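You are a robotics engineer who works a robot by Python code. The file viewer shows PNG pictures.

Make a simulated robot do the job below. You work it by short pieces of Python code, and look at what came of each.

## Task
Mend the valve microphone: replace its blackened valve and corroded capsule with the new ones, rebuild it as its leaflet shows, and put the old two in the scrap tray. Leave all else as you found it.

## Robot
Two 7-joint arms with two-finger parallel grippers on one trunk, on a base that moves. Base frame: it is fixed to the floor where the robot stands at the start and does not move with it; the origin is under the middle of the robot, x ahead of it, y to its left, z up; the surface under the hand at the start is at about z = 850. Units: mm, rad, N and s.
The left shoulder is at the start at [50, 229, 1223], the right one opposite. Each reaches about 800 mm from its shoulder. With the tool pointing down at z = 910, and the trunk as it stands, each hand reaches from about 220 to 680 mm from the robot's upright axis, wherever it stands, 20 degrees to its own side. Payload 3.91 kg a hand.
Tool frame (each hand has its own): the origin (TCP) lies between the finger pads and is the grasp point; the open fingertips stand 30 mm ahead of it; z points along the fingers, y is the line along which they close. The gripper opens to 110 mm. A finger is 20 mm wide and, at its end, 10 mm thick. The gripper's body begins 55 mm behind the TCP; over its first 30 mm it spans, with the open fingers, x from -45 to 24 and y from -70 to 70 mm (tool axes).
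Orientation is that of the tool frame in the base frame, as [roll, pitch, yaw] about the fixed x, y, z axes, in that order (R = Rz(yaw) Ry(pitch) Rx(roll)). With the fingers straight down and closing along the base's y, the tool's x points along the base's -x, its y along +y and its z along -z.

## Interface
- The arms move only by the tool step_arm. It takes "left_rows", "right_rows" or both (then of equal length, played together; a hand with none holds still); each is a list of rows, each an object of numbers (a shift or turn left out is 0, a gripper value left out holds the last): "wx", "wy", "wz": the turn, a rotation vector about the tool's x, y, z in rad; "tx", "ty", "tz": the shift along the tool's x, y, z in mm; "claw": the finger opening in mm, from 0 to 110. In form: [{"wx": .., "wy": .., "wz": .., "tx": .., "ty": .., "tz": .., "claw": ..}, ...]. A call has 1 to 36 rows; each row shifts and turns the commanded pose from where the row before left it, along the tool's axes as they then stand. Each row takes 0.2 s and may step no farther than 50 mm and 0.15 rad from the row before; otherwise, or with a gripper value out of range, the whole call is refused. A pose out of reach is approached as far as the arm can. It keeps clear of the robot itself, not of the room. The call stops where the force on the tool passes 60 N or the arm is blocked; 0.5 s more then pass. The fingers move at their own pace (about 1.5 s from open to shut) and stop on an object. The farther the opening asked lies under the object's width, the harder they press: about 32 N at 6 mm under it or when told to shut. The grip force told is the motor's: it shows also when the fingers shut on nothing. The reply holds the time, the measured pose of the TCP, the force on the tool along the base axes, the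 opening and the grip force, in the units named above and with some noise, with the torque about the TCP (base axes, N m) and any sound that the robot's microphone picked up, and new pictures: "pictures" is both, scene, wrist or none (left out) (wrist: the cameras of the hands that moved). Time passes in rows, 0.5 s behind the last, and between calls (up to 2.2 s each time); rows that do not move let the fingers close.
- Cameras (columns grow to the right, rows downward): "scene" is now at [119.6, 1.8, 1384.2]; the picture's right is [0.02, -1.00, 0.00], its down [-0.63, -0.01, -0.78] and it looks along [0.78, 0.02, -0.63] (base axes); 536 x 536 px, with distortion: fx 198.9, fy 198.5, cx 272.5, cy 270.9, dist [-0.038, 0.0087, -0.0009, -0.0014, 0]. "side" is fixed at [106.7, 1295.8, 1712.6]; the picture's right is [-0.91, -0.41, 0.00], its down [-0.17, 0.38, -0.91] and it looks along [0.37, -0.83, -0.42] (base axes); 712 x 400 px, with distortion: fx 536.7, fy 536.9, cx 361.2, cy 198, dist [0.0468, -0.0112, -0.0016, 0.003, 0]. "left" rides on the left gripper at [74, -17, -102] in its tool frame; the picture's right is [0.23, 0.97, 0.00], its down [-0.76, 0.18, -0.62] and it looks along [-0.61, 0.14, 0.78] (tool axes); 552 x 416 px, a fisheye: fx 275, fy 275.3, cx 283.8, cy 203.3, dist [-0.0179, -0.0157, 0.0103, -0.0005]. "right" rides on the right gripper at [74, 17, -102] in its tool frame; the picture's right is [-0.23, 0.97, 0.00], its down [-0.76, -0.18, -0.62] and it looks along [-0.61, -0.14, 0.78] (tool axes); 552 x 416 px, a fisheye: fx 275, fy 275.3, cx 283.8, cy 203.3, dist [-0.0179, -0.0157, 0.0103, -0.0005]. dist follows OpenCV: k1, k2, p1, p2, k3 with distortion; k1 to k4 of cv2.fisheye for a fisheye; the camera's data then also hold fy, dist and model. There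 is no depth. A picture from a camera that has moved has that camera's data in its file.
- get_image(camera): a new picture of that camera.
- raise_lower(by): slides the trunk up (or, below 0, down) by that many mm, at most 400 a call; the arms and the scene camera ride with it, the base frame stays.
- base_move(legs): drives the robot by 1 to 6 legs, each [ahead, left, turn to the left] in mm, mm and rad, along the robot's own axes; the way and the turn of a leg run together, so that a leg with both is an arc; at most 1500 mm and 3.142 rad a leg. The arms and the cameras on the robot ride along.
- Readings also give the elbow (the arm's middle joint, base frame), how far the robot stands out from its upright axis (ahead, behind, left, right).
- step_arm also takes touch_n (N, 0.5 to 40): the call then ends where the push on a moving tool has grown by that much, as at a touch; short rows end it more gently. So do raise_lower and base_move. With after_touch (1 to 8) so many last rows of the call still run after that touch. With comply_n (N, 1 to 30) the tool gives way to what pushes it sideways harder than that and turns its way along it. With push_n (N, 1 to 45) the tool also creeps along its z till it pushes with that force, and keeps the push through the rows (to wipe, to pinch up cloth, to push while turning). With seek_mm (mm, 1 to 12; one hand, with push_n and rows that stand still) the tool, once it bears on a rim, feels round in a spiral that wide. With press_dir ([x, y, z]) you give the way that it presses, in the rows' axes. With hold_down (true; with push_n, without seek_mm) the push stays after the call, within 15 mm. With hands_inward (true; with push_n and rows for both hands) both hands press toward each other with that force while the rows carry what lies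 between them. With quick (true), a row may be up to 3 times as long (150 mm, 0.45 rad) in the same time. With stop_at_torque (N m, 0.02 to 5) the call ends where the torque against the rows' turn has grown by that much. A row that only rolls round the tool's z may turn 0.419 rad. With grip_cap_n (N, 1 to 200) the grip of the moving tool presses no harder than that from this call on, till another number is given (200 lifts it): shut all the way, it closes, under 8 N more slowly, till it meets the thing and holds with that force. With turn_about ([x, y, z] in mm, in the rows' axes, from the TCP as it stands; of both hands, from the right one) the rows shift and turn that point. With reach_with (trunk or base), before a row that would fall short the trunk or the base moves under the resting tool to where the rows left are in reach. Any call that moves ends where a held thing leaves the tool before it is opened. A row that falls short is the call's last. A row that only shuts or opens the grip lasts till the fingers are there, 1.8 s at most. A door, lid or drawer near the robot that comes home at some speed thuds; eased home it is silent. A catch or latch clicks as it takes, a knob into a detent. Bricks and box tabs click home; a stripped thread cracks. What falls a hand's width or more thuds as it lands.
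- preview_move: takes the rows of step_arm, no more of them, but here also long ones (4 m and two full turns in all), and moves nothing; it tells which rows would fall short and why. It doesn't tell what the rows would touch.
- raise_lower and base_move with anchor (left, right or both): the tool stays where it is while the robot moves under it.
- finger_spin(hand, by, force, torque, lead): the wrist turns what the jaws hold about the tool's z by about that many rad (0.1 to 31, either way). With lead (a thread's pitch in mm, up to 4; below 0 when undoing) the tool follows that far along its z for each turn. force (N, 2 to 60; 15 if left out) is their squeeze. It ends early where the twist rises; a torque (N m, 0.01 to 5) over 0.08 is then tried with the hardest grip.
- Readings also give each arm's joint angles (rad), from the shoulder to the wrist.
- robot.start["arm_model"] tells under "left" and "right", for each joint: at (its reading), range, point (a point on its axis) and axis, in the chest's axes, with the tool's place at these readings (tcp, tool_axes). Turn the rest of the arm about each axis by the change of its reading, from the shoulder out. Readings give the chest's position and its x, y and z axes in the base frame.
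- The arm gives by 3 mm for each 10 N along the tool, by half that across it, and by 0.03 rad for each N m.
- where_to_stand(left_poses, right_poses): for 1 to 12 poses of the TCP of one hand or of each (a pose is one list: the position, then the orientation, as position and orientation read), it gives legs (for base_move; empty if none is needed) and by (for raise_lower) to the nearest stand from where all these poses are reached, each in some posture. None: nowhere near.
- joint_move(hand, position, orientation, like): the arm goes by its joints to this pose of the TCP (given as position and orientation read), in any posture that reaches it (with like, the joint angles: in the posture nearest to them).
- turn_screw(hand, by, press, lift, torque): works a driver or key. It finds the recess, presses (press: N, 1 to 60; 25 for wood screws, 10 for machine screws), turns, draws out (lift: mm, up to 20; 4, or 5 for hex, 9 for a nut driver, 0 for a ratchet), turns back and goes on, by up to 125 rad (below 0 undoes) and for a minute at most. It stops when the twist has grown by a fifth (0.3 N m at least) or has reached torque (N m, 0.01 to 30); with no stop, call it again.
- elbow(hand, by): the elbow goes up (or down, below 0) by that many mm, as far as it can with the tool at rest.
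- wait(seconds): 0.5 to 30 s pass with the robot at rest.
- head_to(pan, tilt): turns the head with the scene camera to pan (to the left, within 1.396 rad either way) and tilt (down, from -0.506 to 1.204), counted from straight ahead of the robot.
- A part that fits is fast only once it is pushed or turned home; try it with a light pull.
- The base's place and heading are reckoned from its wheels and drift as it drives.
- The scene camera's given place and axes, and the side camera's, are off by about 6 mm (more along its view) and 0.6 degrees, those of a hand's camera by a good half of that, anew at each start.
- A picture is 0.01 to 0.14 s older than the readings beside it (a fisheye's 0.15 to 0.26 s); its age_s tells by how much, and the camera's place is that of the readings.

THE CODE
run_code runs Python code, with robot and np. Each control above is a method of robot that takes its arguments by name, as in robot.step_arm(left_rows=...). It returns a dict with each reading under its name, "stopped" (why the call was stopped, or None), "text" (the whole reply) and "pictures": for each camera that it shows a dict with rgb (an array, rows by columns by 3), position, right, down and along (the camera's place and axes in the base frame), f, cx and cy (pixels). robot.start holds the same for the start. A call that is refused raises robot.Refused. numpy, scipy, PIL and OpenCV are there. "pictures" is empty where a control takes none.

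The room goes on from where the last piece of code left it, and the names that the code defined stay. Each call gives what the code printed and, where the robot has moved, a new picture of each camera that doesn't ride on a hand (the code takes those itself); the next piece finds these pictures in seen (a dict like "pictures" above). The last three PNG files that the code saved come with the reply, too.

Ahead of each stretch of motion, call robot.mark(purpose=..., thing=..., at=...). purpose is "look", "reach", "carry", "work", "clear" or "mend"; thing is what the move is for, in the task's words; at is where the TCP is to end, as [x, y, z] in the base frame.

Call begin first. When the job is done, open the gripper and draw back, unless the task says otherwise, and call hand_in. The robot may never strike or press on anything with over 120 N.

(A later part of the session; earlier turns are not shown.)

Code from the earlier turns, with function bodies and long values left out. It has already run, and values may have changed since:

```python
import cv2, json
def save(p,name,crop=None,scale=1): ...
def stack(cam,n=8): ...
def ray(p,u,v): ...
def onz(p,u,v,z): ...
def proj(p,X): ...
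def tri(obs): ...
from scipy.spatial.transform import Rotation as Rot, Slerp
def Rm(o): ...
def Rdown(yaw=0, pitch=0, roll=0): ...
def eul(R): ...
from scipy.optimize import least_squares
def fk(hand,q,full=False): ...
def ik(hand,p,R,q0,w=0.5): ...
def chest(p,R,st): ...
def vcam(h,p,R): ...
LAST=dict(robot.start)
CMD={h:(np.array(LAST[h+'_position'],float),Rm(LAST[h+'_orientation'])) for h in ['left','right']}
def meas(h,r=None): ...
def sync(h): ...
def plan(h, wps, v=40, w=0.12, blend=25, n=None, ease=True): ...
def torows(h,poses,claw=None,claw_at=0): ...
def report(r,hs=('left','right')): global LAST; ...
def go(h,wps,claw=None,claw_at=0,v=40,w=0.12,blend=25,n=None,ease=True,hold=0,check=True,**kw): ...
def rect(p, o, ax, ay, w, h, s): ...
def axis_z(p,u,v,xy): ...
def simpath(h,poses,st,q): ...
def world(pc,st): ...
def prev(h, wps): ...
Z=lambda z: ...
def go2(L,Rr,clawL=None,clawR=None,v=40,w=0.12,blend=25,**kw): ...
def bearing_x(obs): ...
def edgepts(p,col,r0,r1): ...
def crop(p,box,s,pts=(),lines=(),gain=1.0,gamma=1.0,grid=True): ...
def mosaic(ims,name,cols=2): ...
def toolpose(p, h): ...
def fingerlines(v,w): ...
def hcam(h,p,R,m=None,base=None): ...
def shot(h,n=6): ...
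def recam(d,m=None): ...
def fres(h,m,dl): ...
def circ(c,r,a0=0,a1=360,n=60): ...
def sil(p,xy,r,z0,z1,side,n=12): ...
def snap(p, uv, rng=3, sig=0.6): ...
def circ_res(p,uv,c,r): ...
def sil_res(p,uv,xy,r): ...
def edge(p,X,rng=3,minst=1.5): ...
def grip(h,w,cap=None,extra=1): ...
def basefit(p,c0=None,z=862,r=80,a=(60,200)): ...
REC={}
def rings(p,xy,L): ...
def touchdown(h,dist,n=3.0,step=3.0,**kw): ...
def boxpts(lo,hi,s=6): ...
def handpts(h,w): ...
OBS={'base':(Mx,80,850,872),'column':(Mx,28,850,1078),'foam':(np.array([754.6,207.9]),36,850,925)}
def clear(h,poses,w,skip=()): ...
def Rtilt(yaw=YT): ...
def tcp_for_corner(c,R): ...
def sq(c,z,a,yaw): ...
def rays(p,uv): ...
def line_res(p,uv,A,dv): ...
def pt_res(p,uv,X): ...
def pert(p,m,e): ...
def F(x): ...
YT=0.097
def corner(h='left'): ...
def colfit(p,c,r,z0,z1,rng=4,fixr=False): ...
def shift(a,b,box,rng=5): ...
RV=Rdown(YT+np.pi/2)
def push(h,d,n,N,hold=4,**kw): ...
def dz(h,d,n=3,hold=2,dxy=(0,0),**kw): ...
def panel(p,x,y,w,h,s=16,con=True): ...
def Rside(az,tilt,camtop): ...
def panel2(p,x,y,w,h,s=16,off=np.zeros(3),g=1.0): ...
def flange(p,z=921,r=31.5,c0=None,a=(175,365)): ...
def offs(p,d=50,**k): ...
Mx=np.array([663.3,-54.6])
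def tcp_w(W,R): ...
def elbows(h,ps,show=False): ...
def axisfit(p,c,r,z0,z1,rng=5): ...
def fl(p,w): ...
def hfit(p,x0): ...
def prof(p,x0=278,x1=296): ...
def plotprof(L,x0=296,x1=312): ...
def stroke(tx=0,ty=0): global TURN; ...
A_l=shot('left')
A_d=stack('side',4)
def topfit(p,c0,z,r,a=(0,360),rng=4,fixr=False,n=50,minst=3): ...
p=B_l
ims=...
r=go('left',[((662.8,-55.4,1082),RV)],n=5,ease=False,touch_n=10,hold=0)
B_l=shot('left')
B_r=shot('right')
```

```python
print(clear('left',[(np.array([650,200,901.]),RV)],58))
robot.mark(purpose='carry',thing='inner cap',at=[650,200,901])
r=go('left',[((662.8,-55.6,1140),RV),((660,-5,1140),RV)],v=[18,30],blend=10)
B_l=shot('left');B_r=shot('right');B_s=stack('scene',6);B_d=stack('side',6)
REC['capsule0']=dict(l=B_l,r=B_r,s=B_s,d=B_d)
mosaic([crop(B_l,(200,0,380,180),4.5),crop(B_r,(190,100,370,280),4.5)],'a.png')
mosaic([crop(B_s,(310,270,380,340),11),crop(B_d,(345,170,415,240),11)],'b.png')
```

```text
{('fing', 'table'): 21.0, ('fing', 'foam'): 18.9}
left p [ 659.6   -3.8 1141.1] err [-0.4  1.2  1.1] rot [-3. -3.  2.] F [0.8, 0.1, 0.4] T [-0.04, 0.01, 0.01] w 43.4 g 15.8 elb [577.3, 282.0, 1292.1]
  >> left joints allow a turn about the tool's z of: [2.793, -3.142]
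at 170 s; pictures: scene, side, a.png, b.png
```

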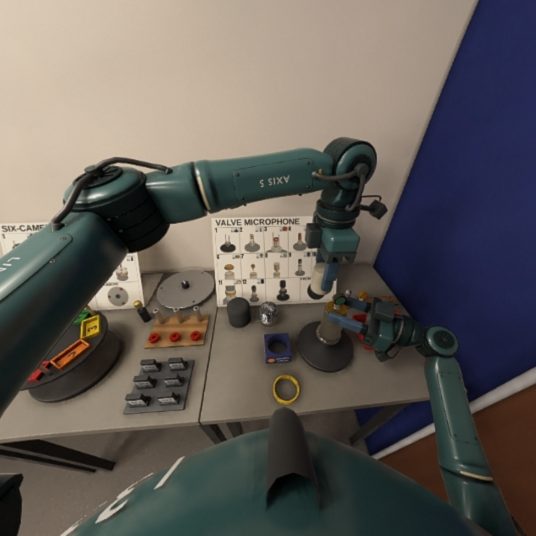

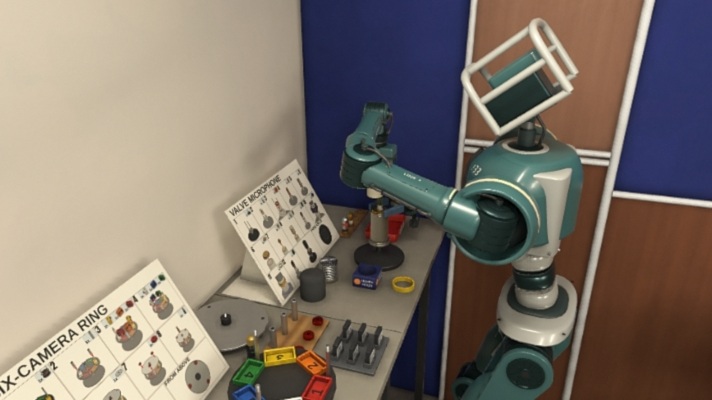

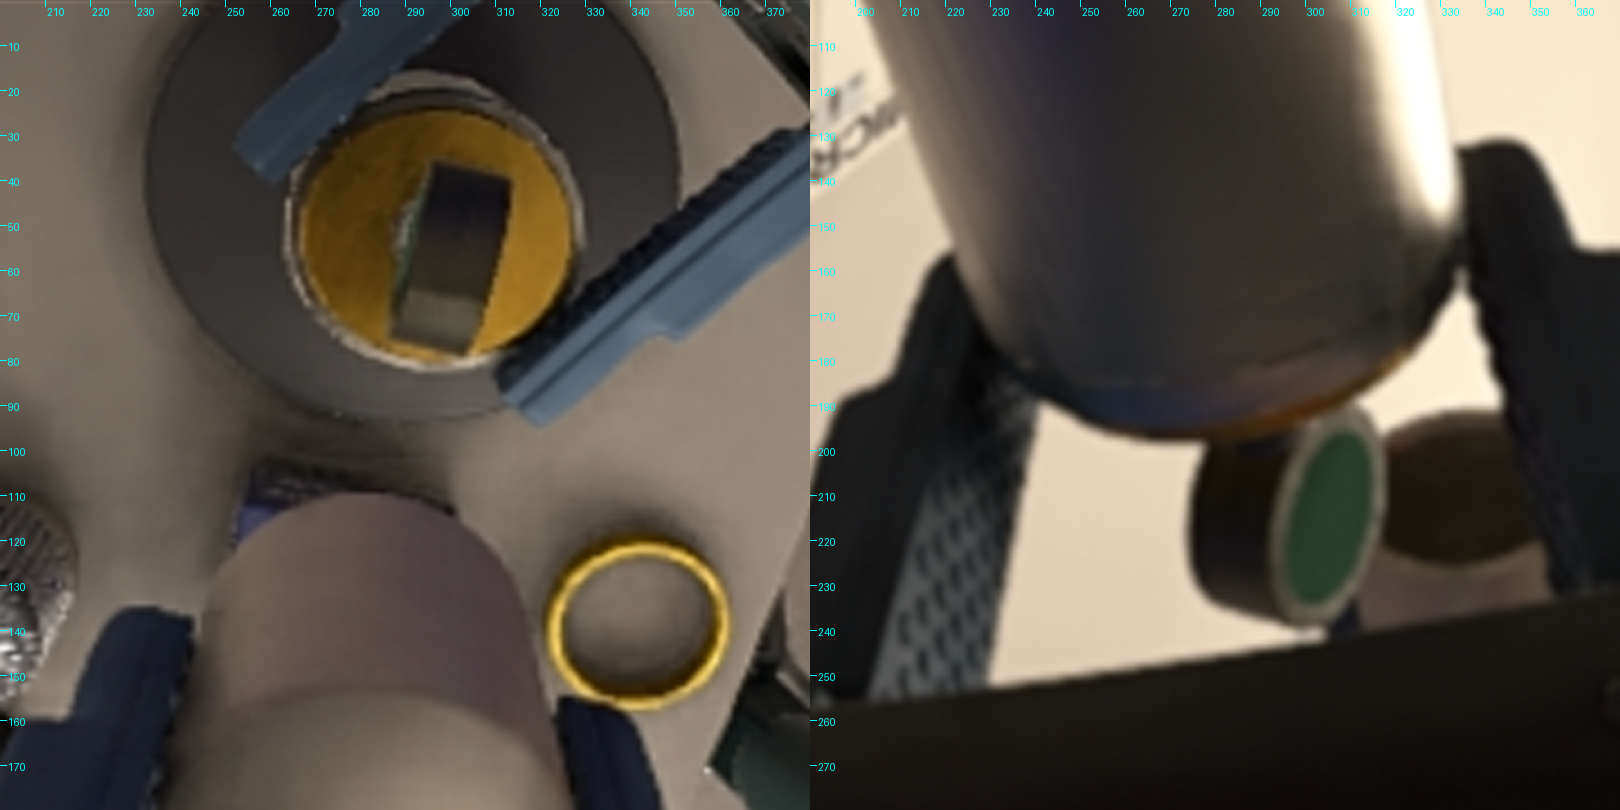

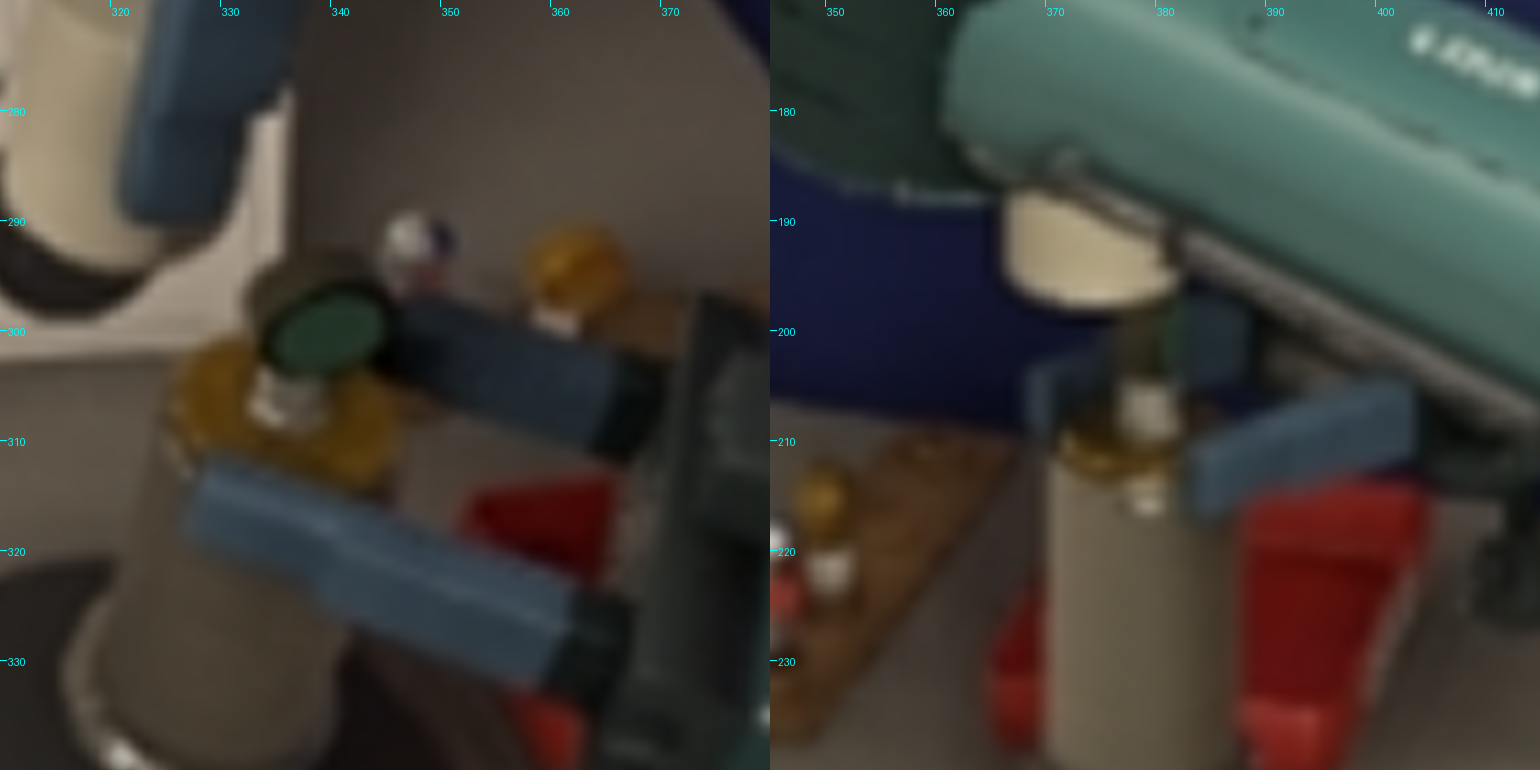

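```python
def disc(c,R_,t,yaw,n=48):
    nx=np.array([np.cos(yaw),np.sin(yaw),0]);ny=np.array([-np.sin(yaw),np.cos(yaw),0]);a=np.linspace(0,2*np.pi,n)
    ring=R_*(np.outer(np.cos(a),ny)+np.outer(np.sin(a),[0,0,1]))
    return np.array(c)+ring-nx*t/2,np.array(c)+ring+nx*t/2
xd,sd,e=topfit(B_l,Mx,1022,23.5,a=(280,470));print('boss',xd,sd)
x2,sd,e2=topfit(B_l,Mx,1017.4,27,a=(330,470),rng=2);print('rim',x2,sd)
print('base',basefit(B_l,a=(0,180)))
xr,rel,sd=hfit(B_r,[*Mx,1011.4]);print('right',xr,rel,sd)
def hullfit(p,x0,free,pts):
    # silhouette points against the convex hull of both faces
    def res(y):
        x=np.array(x0,float);x[free]=y
        a,b=disc(x[:3],x[3],x[4],x[5],120);H=cv2.convexHull(proj(p,np.r_[a,b]).astype('float32'))
        return [cv2.pointPolygonTest(H,(float(u),float(v)),True) for u,v in pts]
    s=least_squares(res,np.array(x0,float)[free],diff_step=1e-4,x_scale=1,loss='soft_l1',f_scale=.4);x=np.array(x0,float);x[free]=s.x;return x,np.std(s.fun)
ims=[]
x0=[*xd[:2],1050,14.5,13,YT]
a,b=disc(x0[:3],*x0[3:])
ims.append(crop(B_l,(255,10,345,100),9,lines=[proj(B_l,a),proj(B_l,b),proj(B_l,circ((*xd[:2],1022),xd[2]))],gamma=.7))
a,b=disc([*xr[:2],xr[2]+1050-1011.4],*x0[3:])
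ims.append(crop(B_r,(250,165,340,255),9,lines=[proj(B_r,a),proj(B_r,b)],gamma=.7))
mosaic(ims,'a.png')
```

```text
boss [664.16 -54.7   26.72] 0.5
rim [665.   -52.87  25.82] 0.49
base (array([664.45, -53.33]), np.float64(1.0840916098845856), 40)
right [ 663.99  -52.71 1013.32] [ 6.82 -0.61 18.22] 0.46465039526837265
at 170 s; pictures: a.png
```

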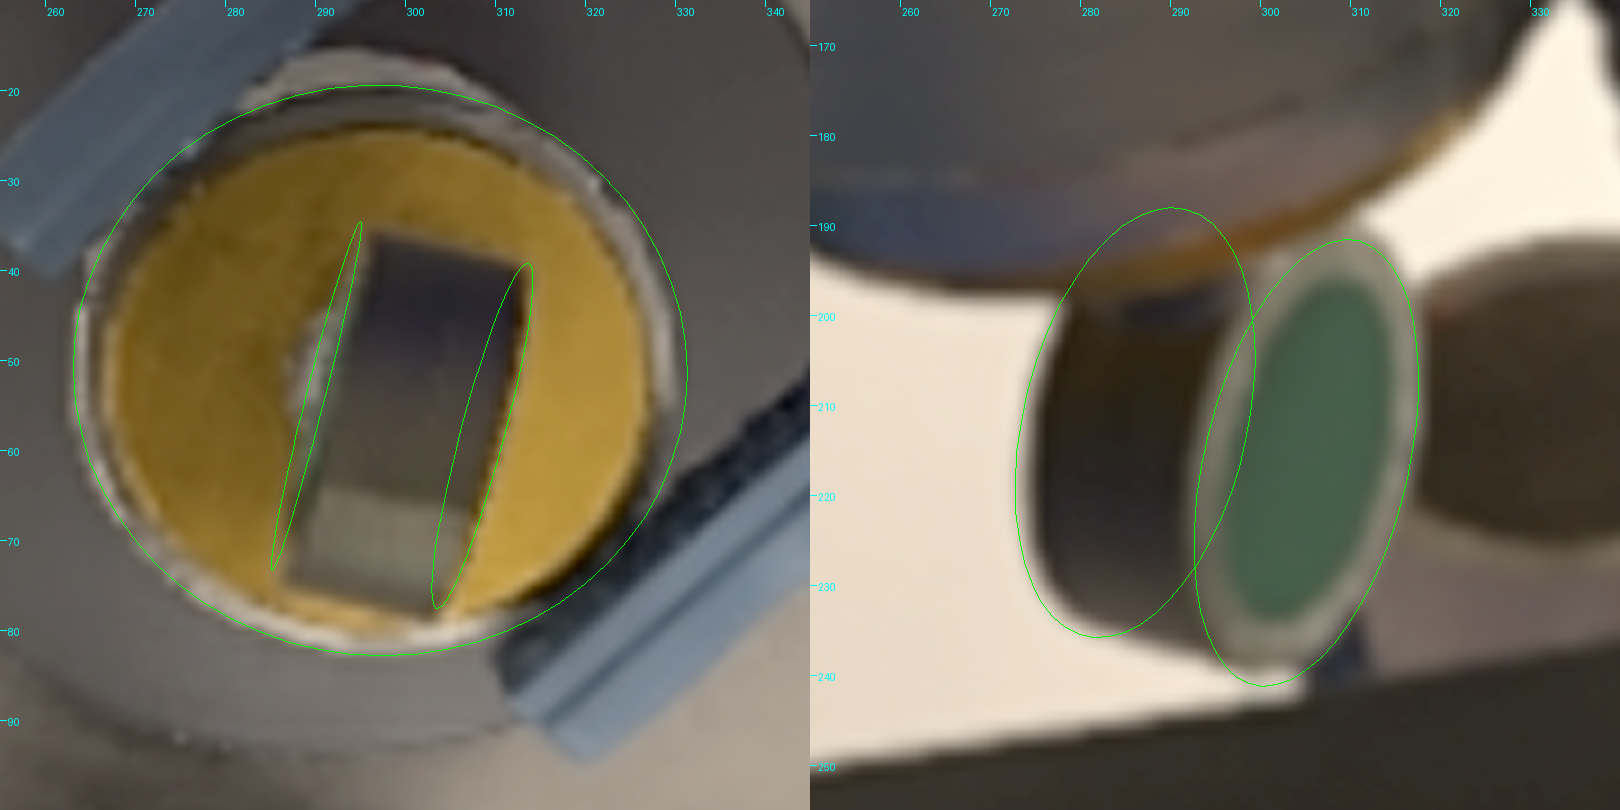

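```python
OBS['column']=(np.array(Mx),27,850,1022);OBS['caps']=(np.array(Mx),15,1022,1065)
CMD['right']=(CMD['right'][0]-Z(3),CMD['right'][1])
print(CMD['right'],meas('right'))
RDr=Rdown(YT)
opts={'direct':[((650,-82,1075),Rdown(1.0,1.45)),((650,-75,1115),Rdown(0.55,0.8)),((663,-54.6,1105),RDr)],
 'b':[((640,-100,1060),Rdown(1.0,1.45)),((640,-85,1105),Rdown(0.5,1.0)),((663,-54.6,1105),RDr)],
 'c':[((640,-100,1050),Rdown(0.9,1.5)),((640,-85,1105),Rdown(0.3,1.0)),((663,-54.6,1105),RDr)]}
for k,w_ in opts.items():
    ps=plan('right',w_)
    print(k,len(ps),elbows('right',ps),clear('right',ps,62))
    print(robot.preview_move(right_rows=torows('right',ps))['text'])
```

```text
(array([ 655.8,  -69.2, 1019.2]), array([[ 0.  , -0.9 ,  0.43],
       [ 0.01,  0.43,  0.9 ],
       [-1.  ,  0.  ,  0.01]])) (array([ 655.5,  -68.9, 1020. ]), array([[ 0.  , -0.9 ,  0.43],
       [ 0.01,  0.43,  0.9 ],
       [-1.  , -0.  ,  0.01]]))
direct 18 ('elbow end [ 535. -300. 1178.], wall margin 12, low 921, err 0.0', np.float64(12.263429906950819)) {('fing', 'column'): 4.0, ('fing', 'caps'): 10.1}
right hand would fall short: row 16, 17 (row 16: the arm would meet the other arm; short by 3.0 mm and 0.087 rad; the last pose is in reach with the trunk moved by -300.0 mm; with reach_with the robot looks for a place from which the rows are in reach)
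b 18 ('elbow end [ 535. -300. 1178.], wall margin 11, low 921, err 3.8', np.float64(10.557147523072047)) {('fing', 'column'): 4.0, ('fing', 'caps'): 8.4}
right hand would fall short: row 16, 17 (row 16: the arm would meet the other arm; short by 3.0 mm and 0.07 rad; the last pose is in reach with the trunk moved by -300.0 mm; with reach_with the robot looks for a place from which the rows are in reach)
c 19 ('elbow end [ 535. -300. 1178.], wall margin 9, low 917, err 16.6', np.float64(8.616419056004588)) {('fing', 'column'): 2.3, ('fing', 'caps'): 3.2}
right hand would fall short: row 8, 9, 18 (row 8: joint 4 at its end (1 is at the shoulder); short by 5.0 mm and 0.07 rad; the last pose is in reach with the trunk moved by -300.0 mm; with reach_with the robot looks for a place from which the rows are in reach)
at 170 s; pictures: scene, side
```

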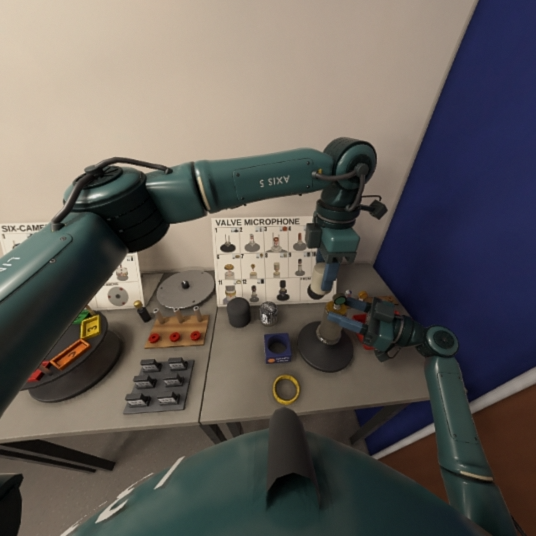

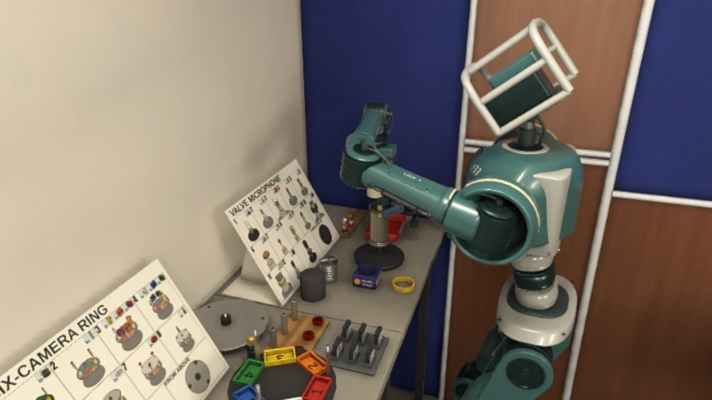

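```python
robot.mark(purpose='carry',thing='inner cap',at=[650,200,901])
a=plan('left',[((655,120,1100),RV),((650,200,1000),RV),((650,200,909),RV)],v=[42,42,30],blend=50)
rr_=[dict(tx=-1.0),dict(tx=-1.0,claw=62)]+[dict()]*(len(a)-2)
rows=dict(left_rows=torows('left',a),right_rows=rr_)
print(robot.preview_move(**rows)['text'])
r=robot.step_arm(**rows);CMD['left']=a[-1];CMD['right']=(CMD['right'][0]+Z(2),CMD['right'][1]);report(r)
r=touchdown('left',14,n=2.5,step=2.5)
B_l=shot('left');crop(B_l,(100,0,460,300),3).save('a.png')
```

```text
every row is in reach
left p [650.3 200.1 908.4] err [ 0.3  0.1 -0.6] rot [-3. -3.  2.] F [0.2, 0.5, -0.3] T [0.02, -0.02, 0.01] w 43.4 g 15.4 elb [541.6, 471.6, 1174.2]
right p [ 655.6  -69.  1019.5] err [-0.2  0.2 -1.7] rot [ 2. -2. -1.] F [0.4, 0.2, -0.6] T [-0.02, -0.01, 0.02] w 61.6 g 0.2 elb [291.0, -204.8, 921.0]
  >> left joints allow a turn about the tool's z of: [2.793, -3.316] | right joints allow a turn about the tool's z of: [4.189, -1.745]
STOPPED: stopped in row 5 (left hand): the force on the tool changed by as much as was asked; the commanded pose now lies on the row's line, as far along as the tool got
left p [647.6 200.9 900.3] err [-2.4  0.9  5.3] rot [-3. -1.  2.] F [-0.5, 1.6, 1.1] T [0.01, 0.03, 0.02] w 43.4 g 15.1 elb [542.5, 470.2, 1170.5]
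  >> left joints allow a turn about the tool's z of: [2.793, -3.316] | stopped in row 5 (left hand): the force on the tool changed by as much as was asked; the commanded pose now lies on the row's line, as far along as the tool got
at 175 s; pictures: scene, side, a.png
```

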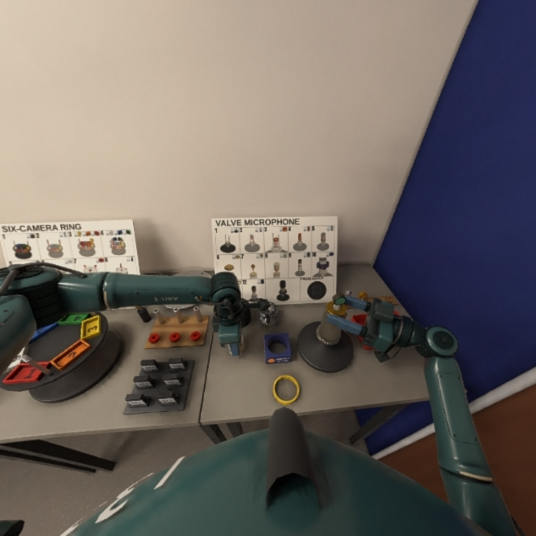

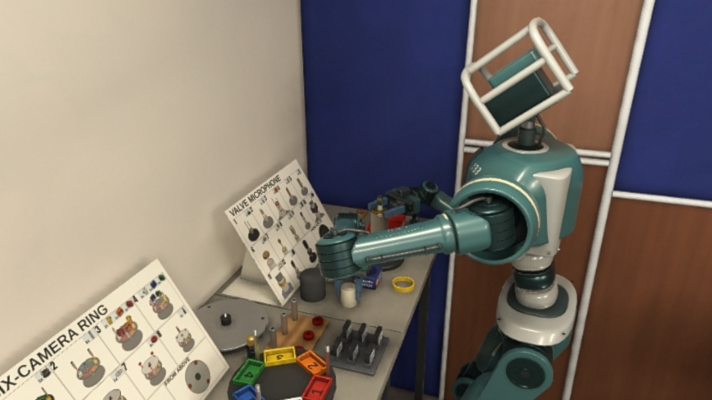

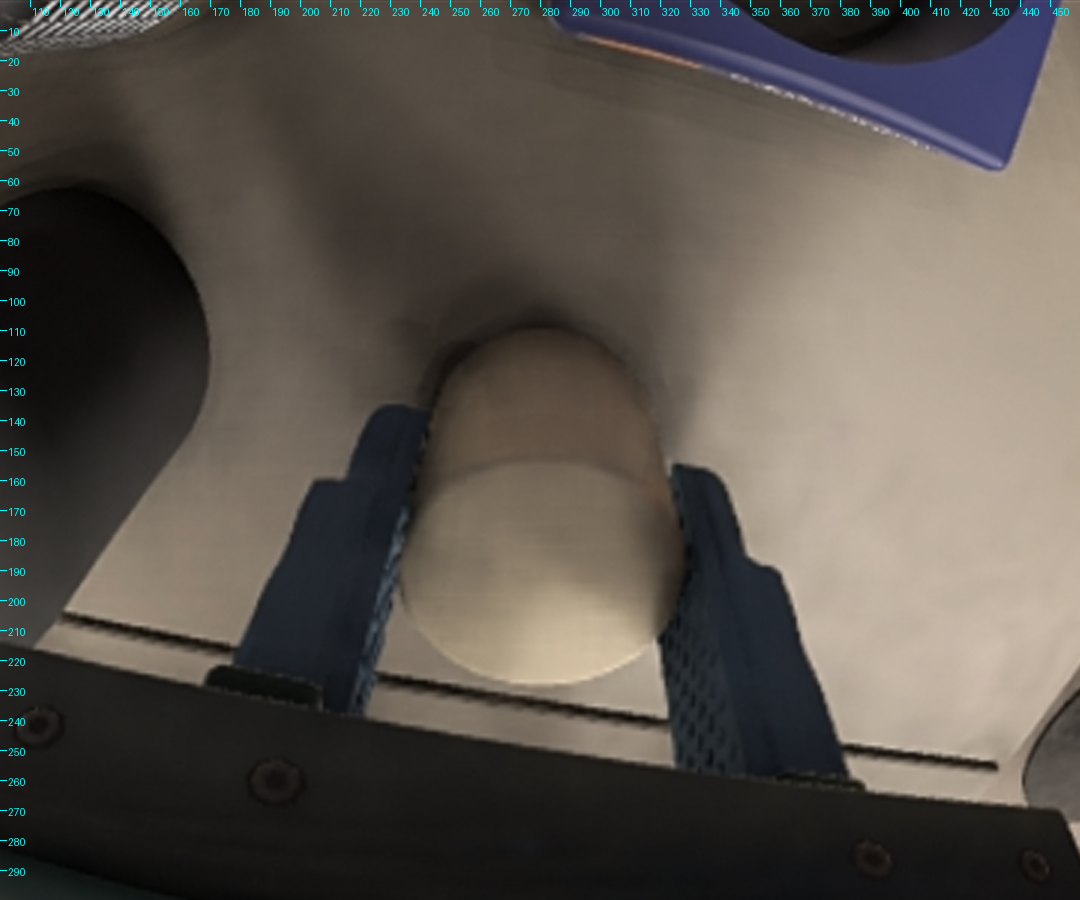

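```python
def online(h,start,poses):
    m=meas(h)[0];P=[start]+list(poses);best=None
    for (a,Ra),(b,Rb) in zip(P[:-1],P[1:]):
        d=b-a;L=d@d
        t=0 if L<1e-9 else np.clip((m-a)@d/L,0,1);q=a+t*d;e=np.linalg.norm(m-q)
        if best is None or e<best[0]: best=(e,q,Slerp([0,1],Rot.from_matrix([Ra,Rb]))([t]).as_matrix()[0])
    CMD[h]=(best[1],best[2])
def go(h,wps,claw=None,claw_at=0,v=40,w=0.12,blend=25,n=None,ease=True,hold=0,check=True,**kw):
    st0=CMD[h];poses=plan(h,wps,v,w,blend,n,ease);poses+= [poses[-1]]*hold
    rows=torows(h,poses,claw,claw_at)
    if check and len(rows)<=36:
        t=robot.preview_move(**{h+'_rows':rows})['text']
        if 'every row is in reach' not in t: raise Exception(t)
    for i in range(0,len(rows),36):
        r=robot.step_arm(**{h+'_rows':rows[i:i+36]},**kw)
        if r.get('stopped'): break
    CMD[h]=poses[-1]
    if r.get('stopped'): meas(h,r);globals()['LAST']=r;online(h,st0,poses)
    report(r,[h])
    return r
CMD['left']=(np.array([650,200,900.3]),RV)
REC['cap'].update(tab=meas('left'),timg=B_l)
robot.mark(purpose='clear',thing='inner cap',at=[650,200,900])
grip('left',58,extra=0)
REC['cap']['oimg']=shot('left')
OBS['cap']=(np.array([648.5,200.5]),23,850,903)
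robot.mark(purpose='reach',thing='corroded capsule',at=[663,-54.6,1105])
r=go2([((650,200,960),RV),((650,190,1090),RV)],opts['direct'],clawR=None,blend=30)
B_r=shot('right');crop(B_r,(150,0,420,270),3.5).save('a.png')
```

```text
left p [647.6 200.9 900.3] err [-2.4  0.9  0. ] rot [-3. -1.  2.] F [-0.1, 0.5, 0.5] T [-0.01, 0.0, 0.01] w 58.2 g 0.0 elb [542.5, 470.2, 1170.5]
  >> left joints allow a turn about the tool's z of: [2.793, -3.316]
left p [ 649.2  191.9 1088.8] err [-0.8  1.9 -1.2] rot [-3. -1.  2.] F [0.7, 0.3, -0.7] T [0.0, 0.0, 0.01] w 58.2 g 0.0 elb [543.9, 471.3, 1257.4]
right p [ 661.3  -55.4 1103.3] err [-1.7 -0.8 -1.7] rot [3. 1. 3.] F [-0.2, 0.4, 0.4] T [0.03, -0.01, 0.02] w 61.6 g 0.2 elb [530.9, -297.9, 1167.3]
  >> left joints allow a turn about the tool's z of: [2.793, -3.142] | right joints allow a turn about the tool's z of: [1.92, -4.014]
at 180 s; pictures: scene, side, a.png
```

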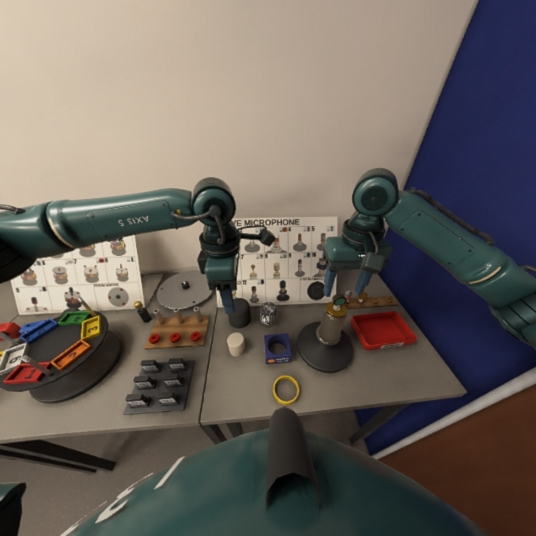

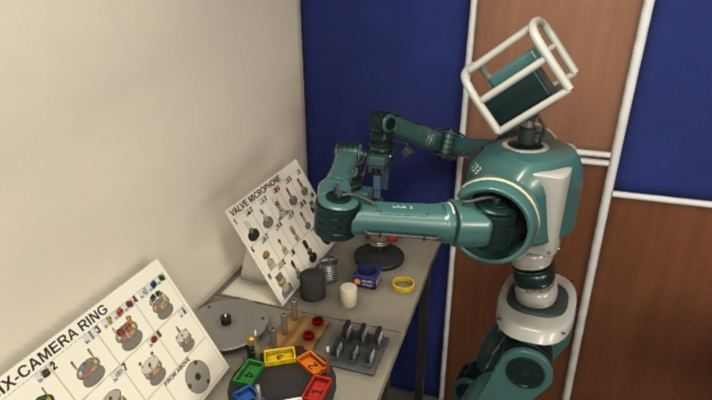

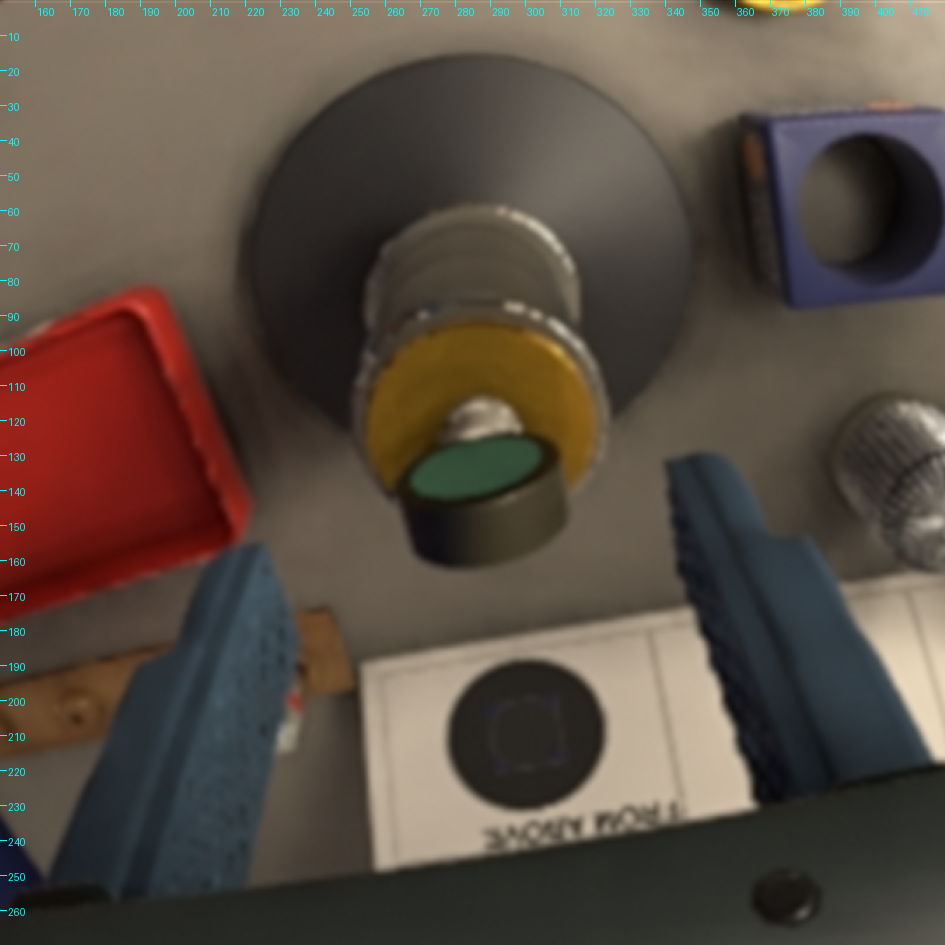

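```python
def multi(p,circs,x0,fitz=True,rng=3):
    x=np.array(x0,float)
    for it in range(3):
        es=[edge(p,circ((*x[:2],z+x[2]),r_,*a,30),rng if it==0 else 1.5,2.5) for z,r_,a in circs]
        f=lambda y:np.concatenate([circ_res(p,e,[y[0],y[1],z+(y[2] if fitz else x[2])],r_) for e,(z,r_,a) in zip(es,circs)])
        s=least_squares(f,x,loss='soft_l1',f_scale=.3);x=s.x
    return x,round(float(np.std(s.fun)),2),es
p=B_r
print('base',topfit(p,Mx,862,80,a=(80,280))[:2]);print('flange',topfit(p,Mx,921,31.5,a=(100,260))[:2]);print('boss',topfit(p,Mx,1022,24,a=(80,280))[:2])
def discfit(p,x0,free=(0,1,2,5),rng=3,face=11.4):
    x=np.array(x0,float);free=list(free)
    for it in range(3):
        a,b=disc(x[:3],x[3],x[4],x[5],60);uv=proj(p,np.r_[a,b]).astype('float32');H=cv2.convexHull(uv)[:,0]
        H=np.r_[H,H[:1]];d=np.r_[0,np.cumsum(np.linalg.norm(np.diff(H,axis=0),axis=1))];t=np.linspace(0,d[-1],60,endpoint=False)
        P=np.stack([np.interp(t,d,H[:,0]),np.interp(t,d,H[:,1])],1)
        e,st=snap(p,P,rng if it==0 else 1.5);e=e[st>2]
        def res(y):
            z=x.copy();z[free]+=y
            a,b=disc(z[:3],z[3],z[4],z[5],120);H=cv2.convexHull(proj(p,np.r_[a,b]).astype('float32'))
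            return np.array([cv2.pointPolygonTest(H,(float(u),float(v)),True) for u,v in e])
        def jac(y):
            st_=[.01 if k==5 else .1 for k in free];return np.stack([(res(y+np.eye(len(y))[i]*st_[i])-res(y-np.eye(len(y))[i]*st_[i]))/2/st_[i] for i in range(len(y))],1)
        s=least_squares(res,np.zeros(len(free)),jac=jac,loss='soft_l1',f_scale=.3);x[free]+=s.x
    return x,round(float(np.std(s.fun)),2),e
x,sd,e=discfit(p,[663,-54,1050,14.3,12,YT],free=(0,1,3,4,5));print(x,x[5],sd)
a,b=disc(x[:3],*x[3:])
crop(p,(235,50,335,170),8,pts=e,lines=[proj(p,a),proj(p,b),proj(p,circ((*x[:2],1022),24)),proj(p,circ((*x[:2],1017.4),27)),proj(p,circ((*x[:2],1022),7.5)),proj(p,circ((*x[:2],921),31.5))],gamma=.7).save('a.png')
print(p['tcp'])
```

```text
base (array([660.6 , -55.68,  79.4 ]), 1.16)
flange (array([662.  , -54.45,  32.96]), 0.77)
boss (array([660.89, -53.38,  23.23]), 0.4)
[ 663.01  -53.72 1050.     14.59   11.88    0.12] 0.11934906314448959 0.46
[ 661.3  -55.4 1103.3]
at 180 s; pictures: a.png
```

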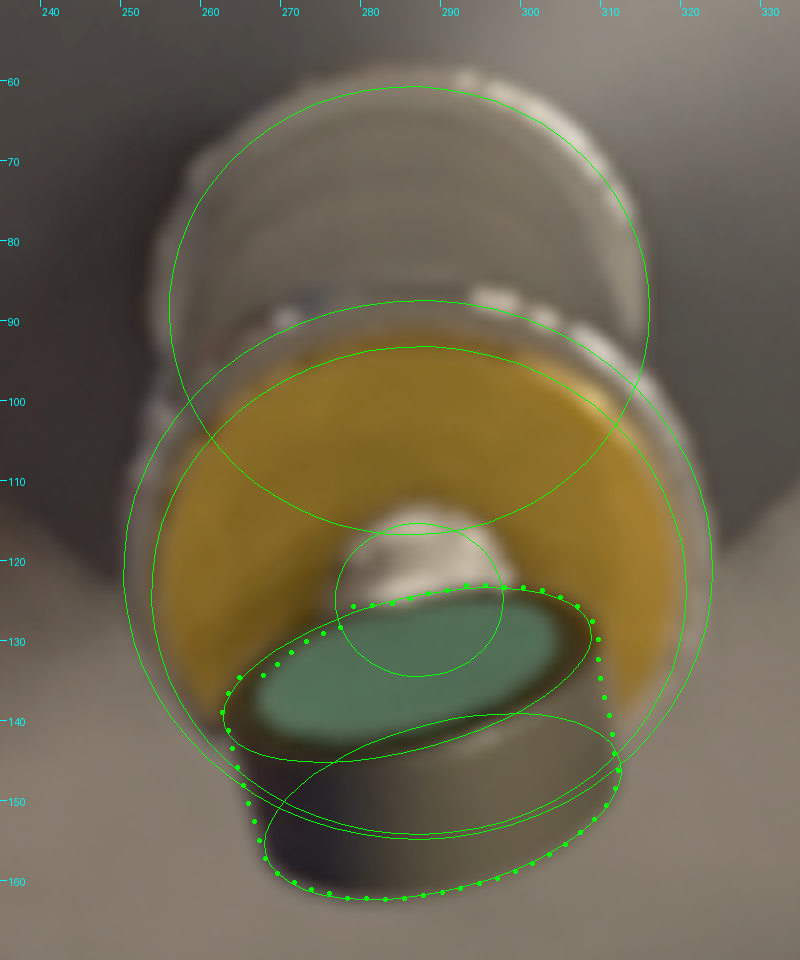

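```python
REC['capsule0']['top']=B_r
robot.mark(purpose='reach',thing='corroded capsule',at=[663,-53.4,1064])
r=go('right',[((663,-53.4,1064),RDr)],v=12,claw=42,hold=1)
B_r=p=shot('right')
x,sd,e=discfit(p,[663,-54,1051,14.4,11.9,YT],free=(0,1,2,5),rng=4);print(x,x[5],sd,'rel',p['R'].T@(x[:3]-p['tcp']))
print('boss',topfit(p,Mx,1022,23.2,a=(80,280))[:2])
a,b=disc(x[:3],*x[3:])
crop(p,(215,80,365,240),6,pts=e,lines=[proj(p,a),proj(p,b)],gamma=.7).save('a.png')
```

```text
right p [ 662.8  -55.1 1061.9] err [-0.2 -1.7 -2.1] rot [2. 1. 3.] F [0.2, 0.4, -0.1] T [-0.01, -0.04, 0.01] w 41.6 g 0.0 elb [524.9, -314.8, 1181.9]
  >> right joints allow a turn about the tool's z of: [1.92, -4.014]
[ 661.97  -54.08 1048.16   14.4    11.9     0.12] 0.12363281051698927 0.81 rel [ 0.71  1.07 13.74]
boss (array([659.18, -55.31,  22.47]), 0.71)
at 181 s; pictures: scene, side, a.png
```

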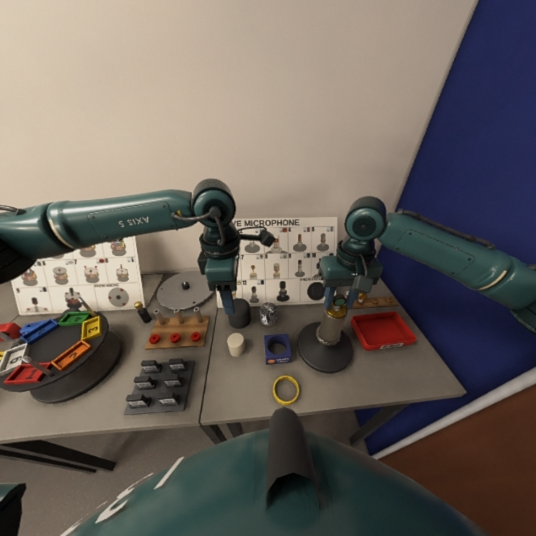

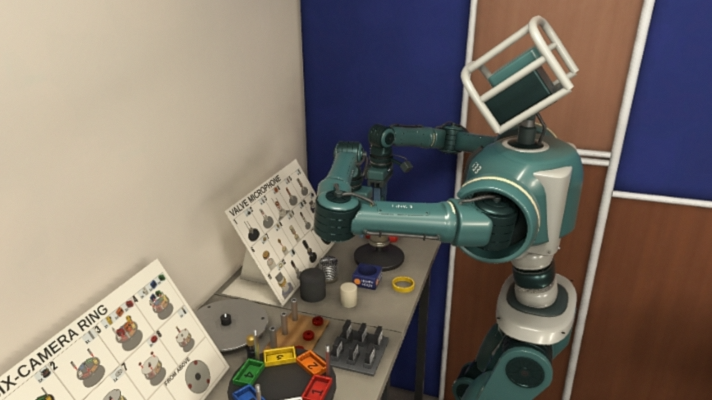

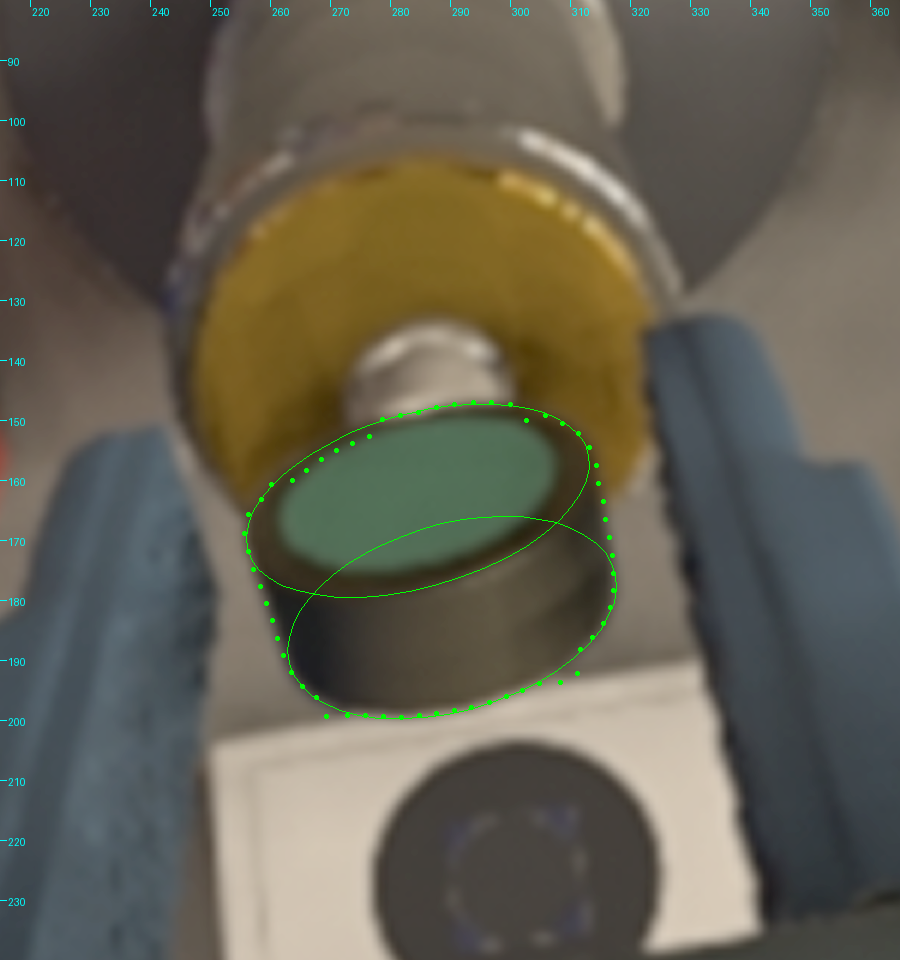

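```python
r=robot.step_arm(right_rows=[dict(ty=.8,claw=34),dict(claw=0),dict()],grip_cap_n=22);CMD['right']=(CMD['right'][0]+RDr@[0,.8,0],RDr);report(r,['right'])
REC['capsule0'].update(mic=meas('right'),img=shot('right'),w=LAST['right_gripper_width'])
robot.mark(purpose='work',thing='corroded capsule',at=[663,-53,1080])
c=CMD['right'][0].copy()
r=go('right',[(c+Z(16),RDr)],n=8,ease=False,touch_n=8)
B_r=p=shot('right');B_s=stack('scene',6)
mosaic([crop(REC['capsule0']['img'],(215,80,365,240),5,gamma=.7),crop(p,(215,80,365,240),5,gamma=.7)],'a.png')
crop(B_s,(310,270,380,340),11).save('b.png')
```

```text
right p [ 661.9  -53.7 1062.3] err [-1.02 -1.1  -1.7 ] rot [4. 0. 2.] F [-1.3, -0.1, -0.4] T [0.02, 0.01, 0.0] w 28.8 g 19.1 elb [526.5, -314.8, 1189.4]
  >> right joints allow a turn about the tool's z of: [1.92, -4.014]
right p [ 662.6  -53.8 1078.8] err [-0.32 -1.2  -1.2 ] rot [ 4. -2.  2.] F [-0.4, 0.1, -0.9] T [0.03, -0.02, -0.02] w 28.8 g 19.4 elb [527.5, -316.3, 1212.2]
  >> right joints allow a turn about the tool's z of: [1.92, -4.014] | heard: pop
at 184 s; pictures: scene, side, a.png, b.png
```

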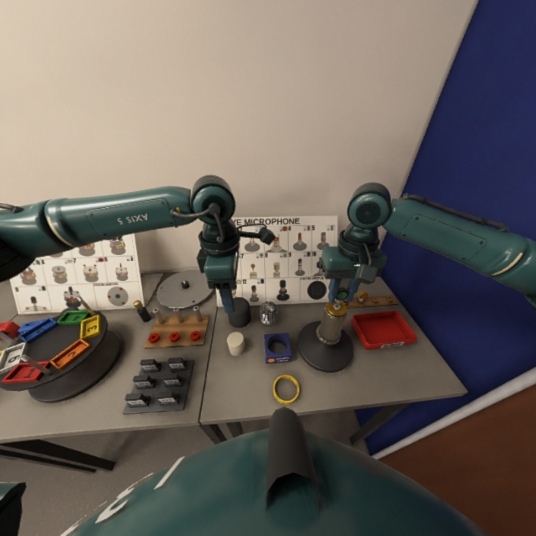

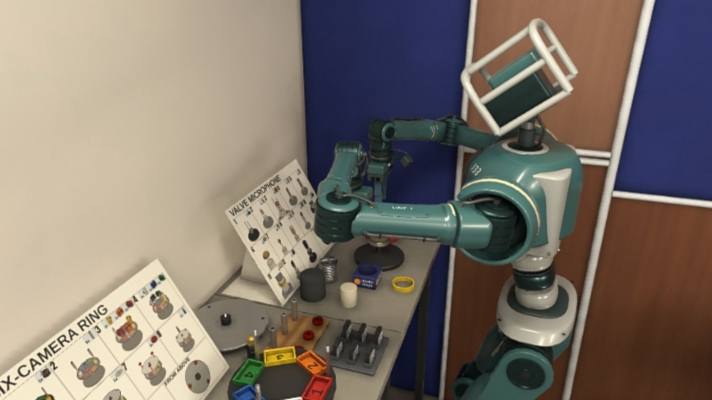

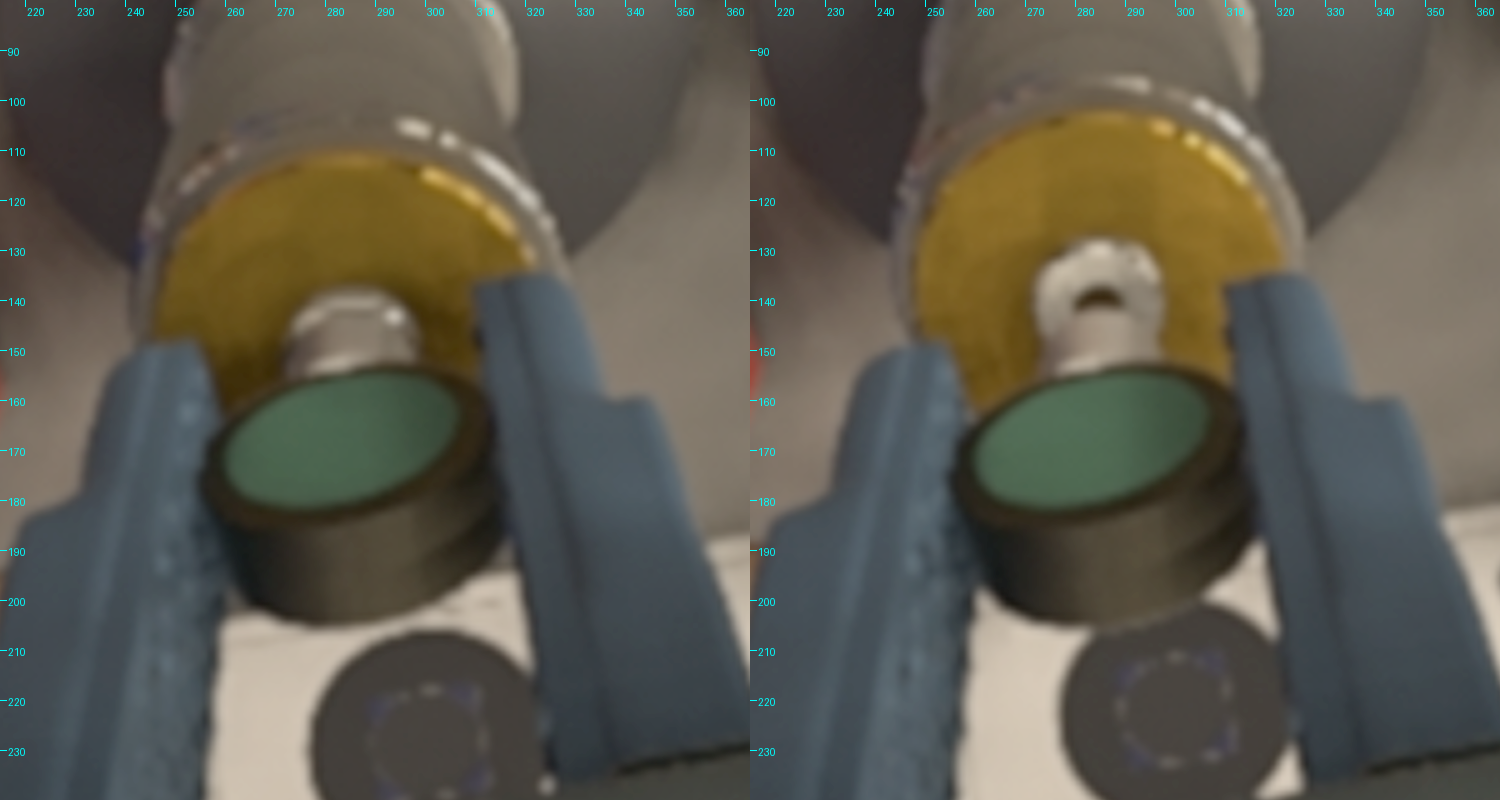

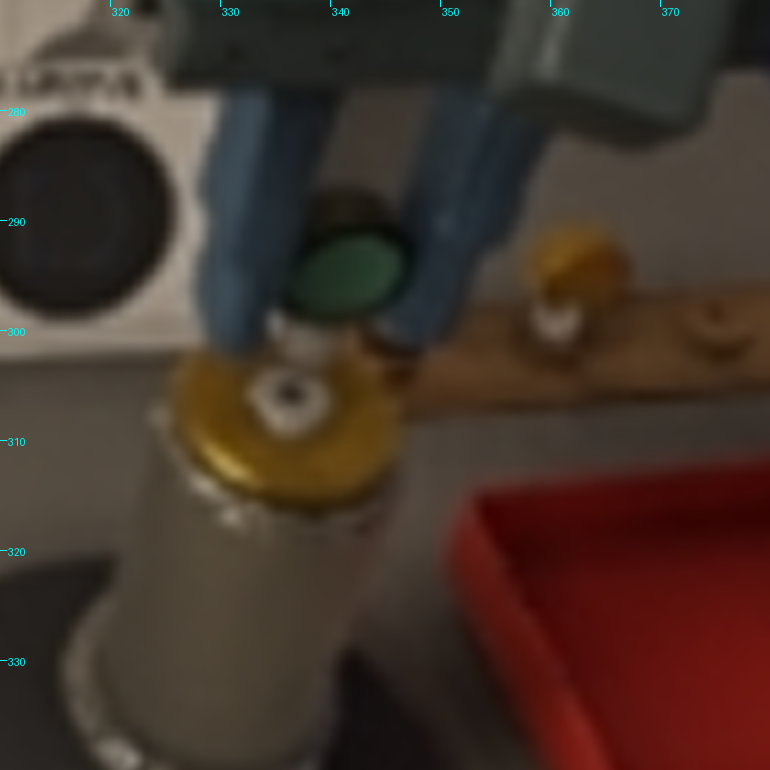

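```python
REC['capsule0']['up16']=B_r
S_=seen['scene'];crop(B_s,(340,285,430,360),10).save('a.png')
crop(B_r,(0,0,552,416),2).save('b.png')
for tg_,yaw in [((720,-215,905),YT),((720,-200,905),0.6),((740,-200,905),YT)]:
    R_=Rdown(yaw)
    w_=[(CMD['right'][0]+Z(18),RDr),((tg_[0]-10,tg_[1]+20,1060),R_),(tg_,R_)]
    ps=plan('right',w_);print(tg_,elbows('right',ps,show=True))
```

```text
[ 668.  -68. 1094.] 0.0 [ 524. -323. 1215.] [ 1.52  0.7  -1.31  1.82  1.59 -1.8   1.03]
[ 702. -171. 1066.] 0.0 [ 481. -369. 1206.] [ 1.46  0.9  -1.32  1.71  1.53 -1.74  0.7 ]
[ 715. -206.  977.] 0.0 [ 468. -376. 1176.] [ 1.32  0.93 -1.39  1.62  1.42 -1.55  0.57]
[ 720. -215.  905.] 0.0 [ 468. -370. 1151.] [ 1.2   0.9  -1.44  1.51  1.35 -1.4   0.52]
(720, -215, 905) ('elbow end [ 468. -370. 1151.], wall margin -53, low 1151, err 0.0', np.float64(-52.67159545893361))
[ 668.  -65. 1094.] 0.0 [ 525. -321. 1215.] [ 1.52  0.69 -1.31  1.82  1.59 -1.8   0.97]
[ 701. -155. 1068.] 0.0 [ 489. -362. 1206.] [ 1.47  0.86 -1.33  1.72  1.53 -1.75  0.34]
[ 715. -190.  980.] 0.0 [ 475. -371. 1176.] [ 1.33  0.91 -1.4   1.63  1.42 -1.56  0.11]
[ 720. -200.  905.] 0.0 [ 474. -364. 1149.] [ 1.21  0.88 -1.45  1.53  1.34 -1.4   0.05]
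(720, -200, 905) ('elbow end [ 474. -364. 1149.], wall margin -48, low 1149, err 0.0', np.float64(-48.08702824767221))
[ 670.  -66. 1094.] 0.0 [ 525. -321. 1215.] [ 1.52  0.69 -1.31  1.81  1.59 -1.8   1.02]
[ 720. -160. 1066.] 0.0 [ 496. -355. 1206.] [ 1.47  0.83 -1.33  1.63  1.51 -1.74  0.69]
[ 735. -191.  976.] 0.0 [ 487. -359. 1174.] [ 1.33  0.85 -1.4   1.53  1.41 -1.55  0.56]
[ 740. -200.  905.] 0.0 [ 486. -352. 1148.] [ 1.22  0.82 -1.44  1.42  1.35 -1.41  0.51]
(740, -200, 905) ('elbow end [ 486. -352. 1148.], wall margin -37, low 1148, err 0.0', np.float64(-37.1962766654716))
at 184 s; pictures: a.png, b.png
```

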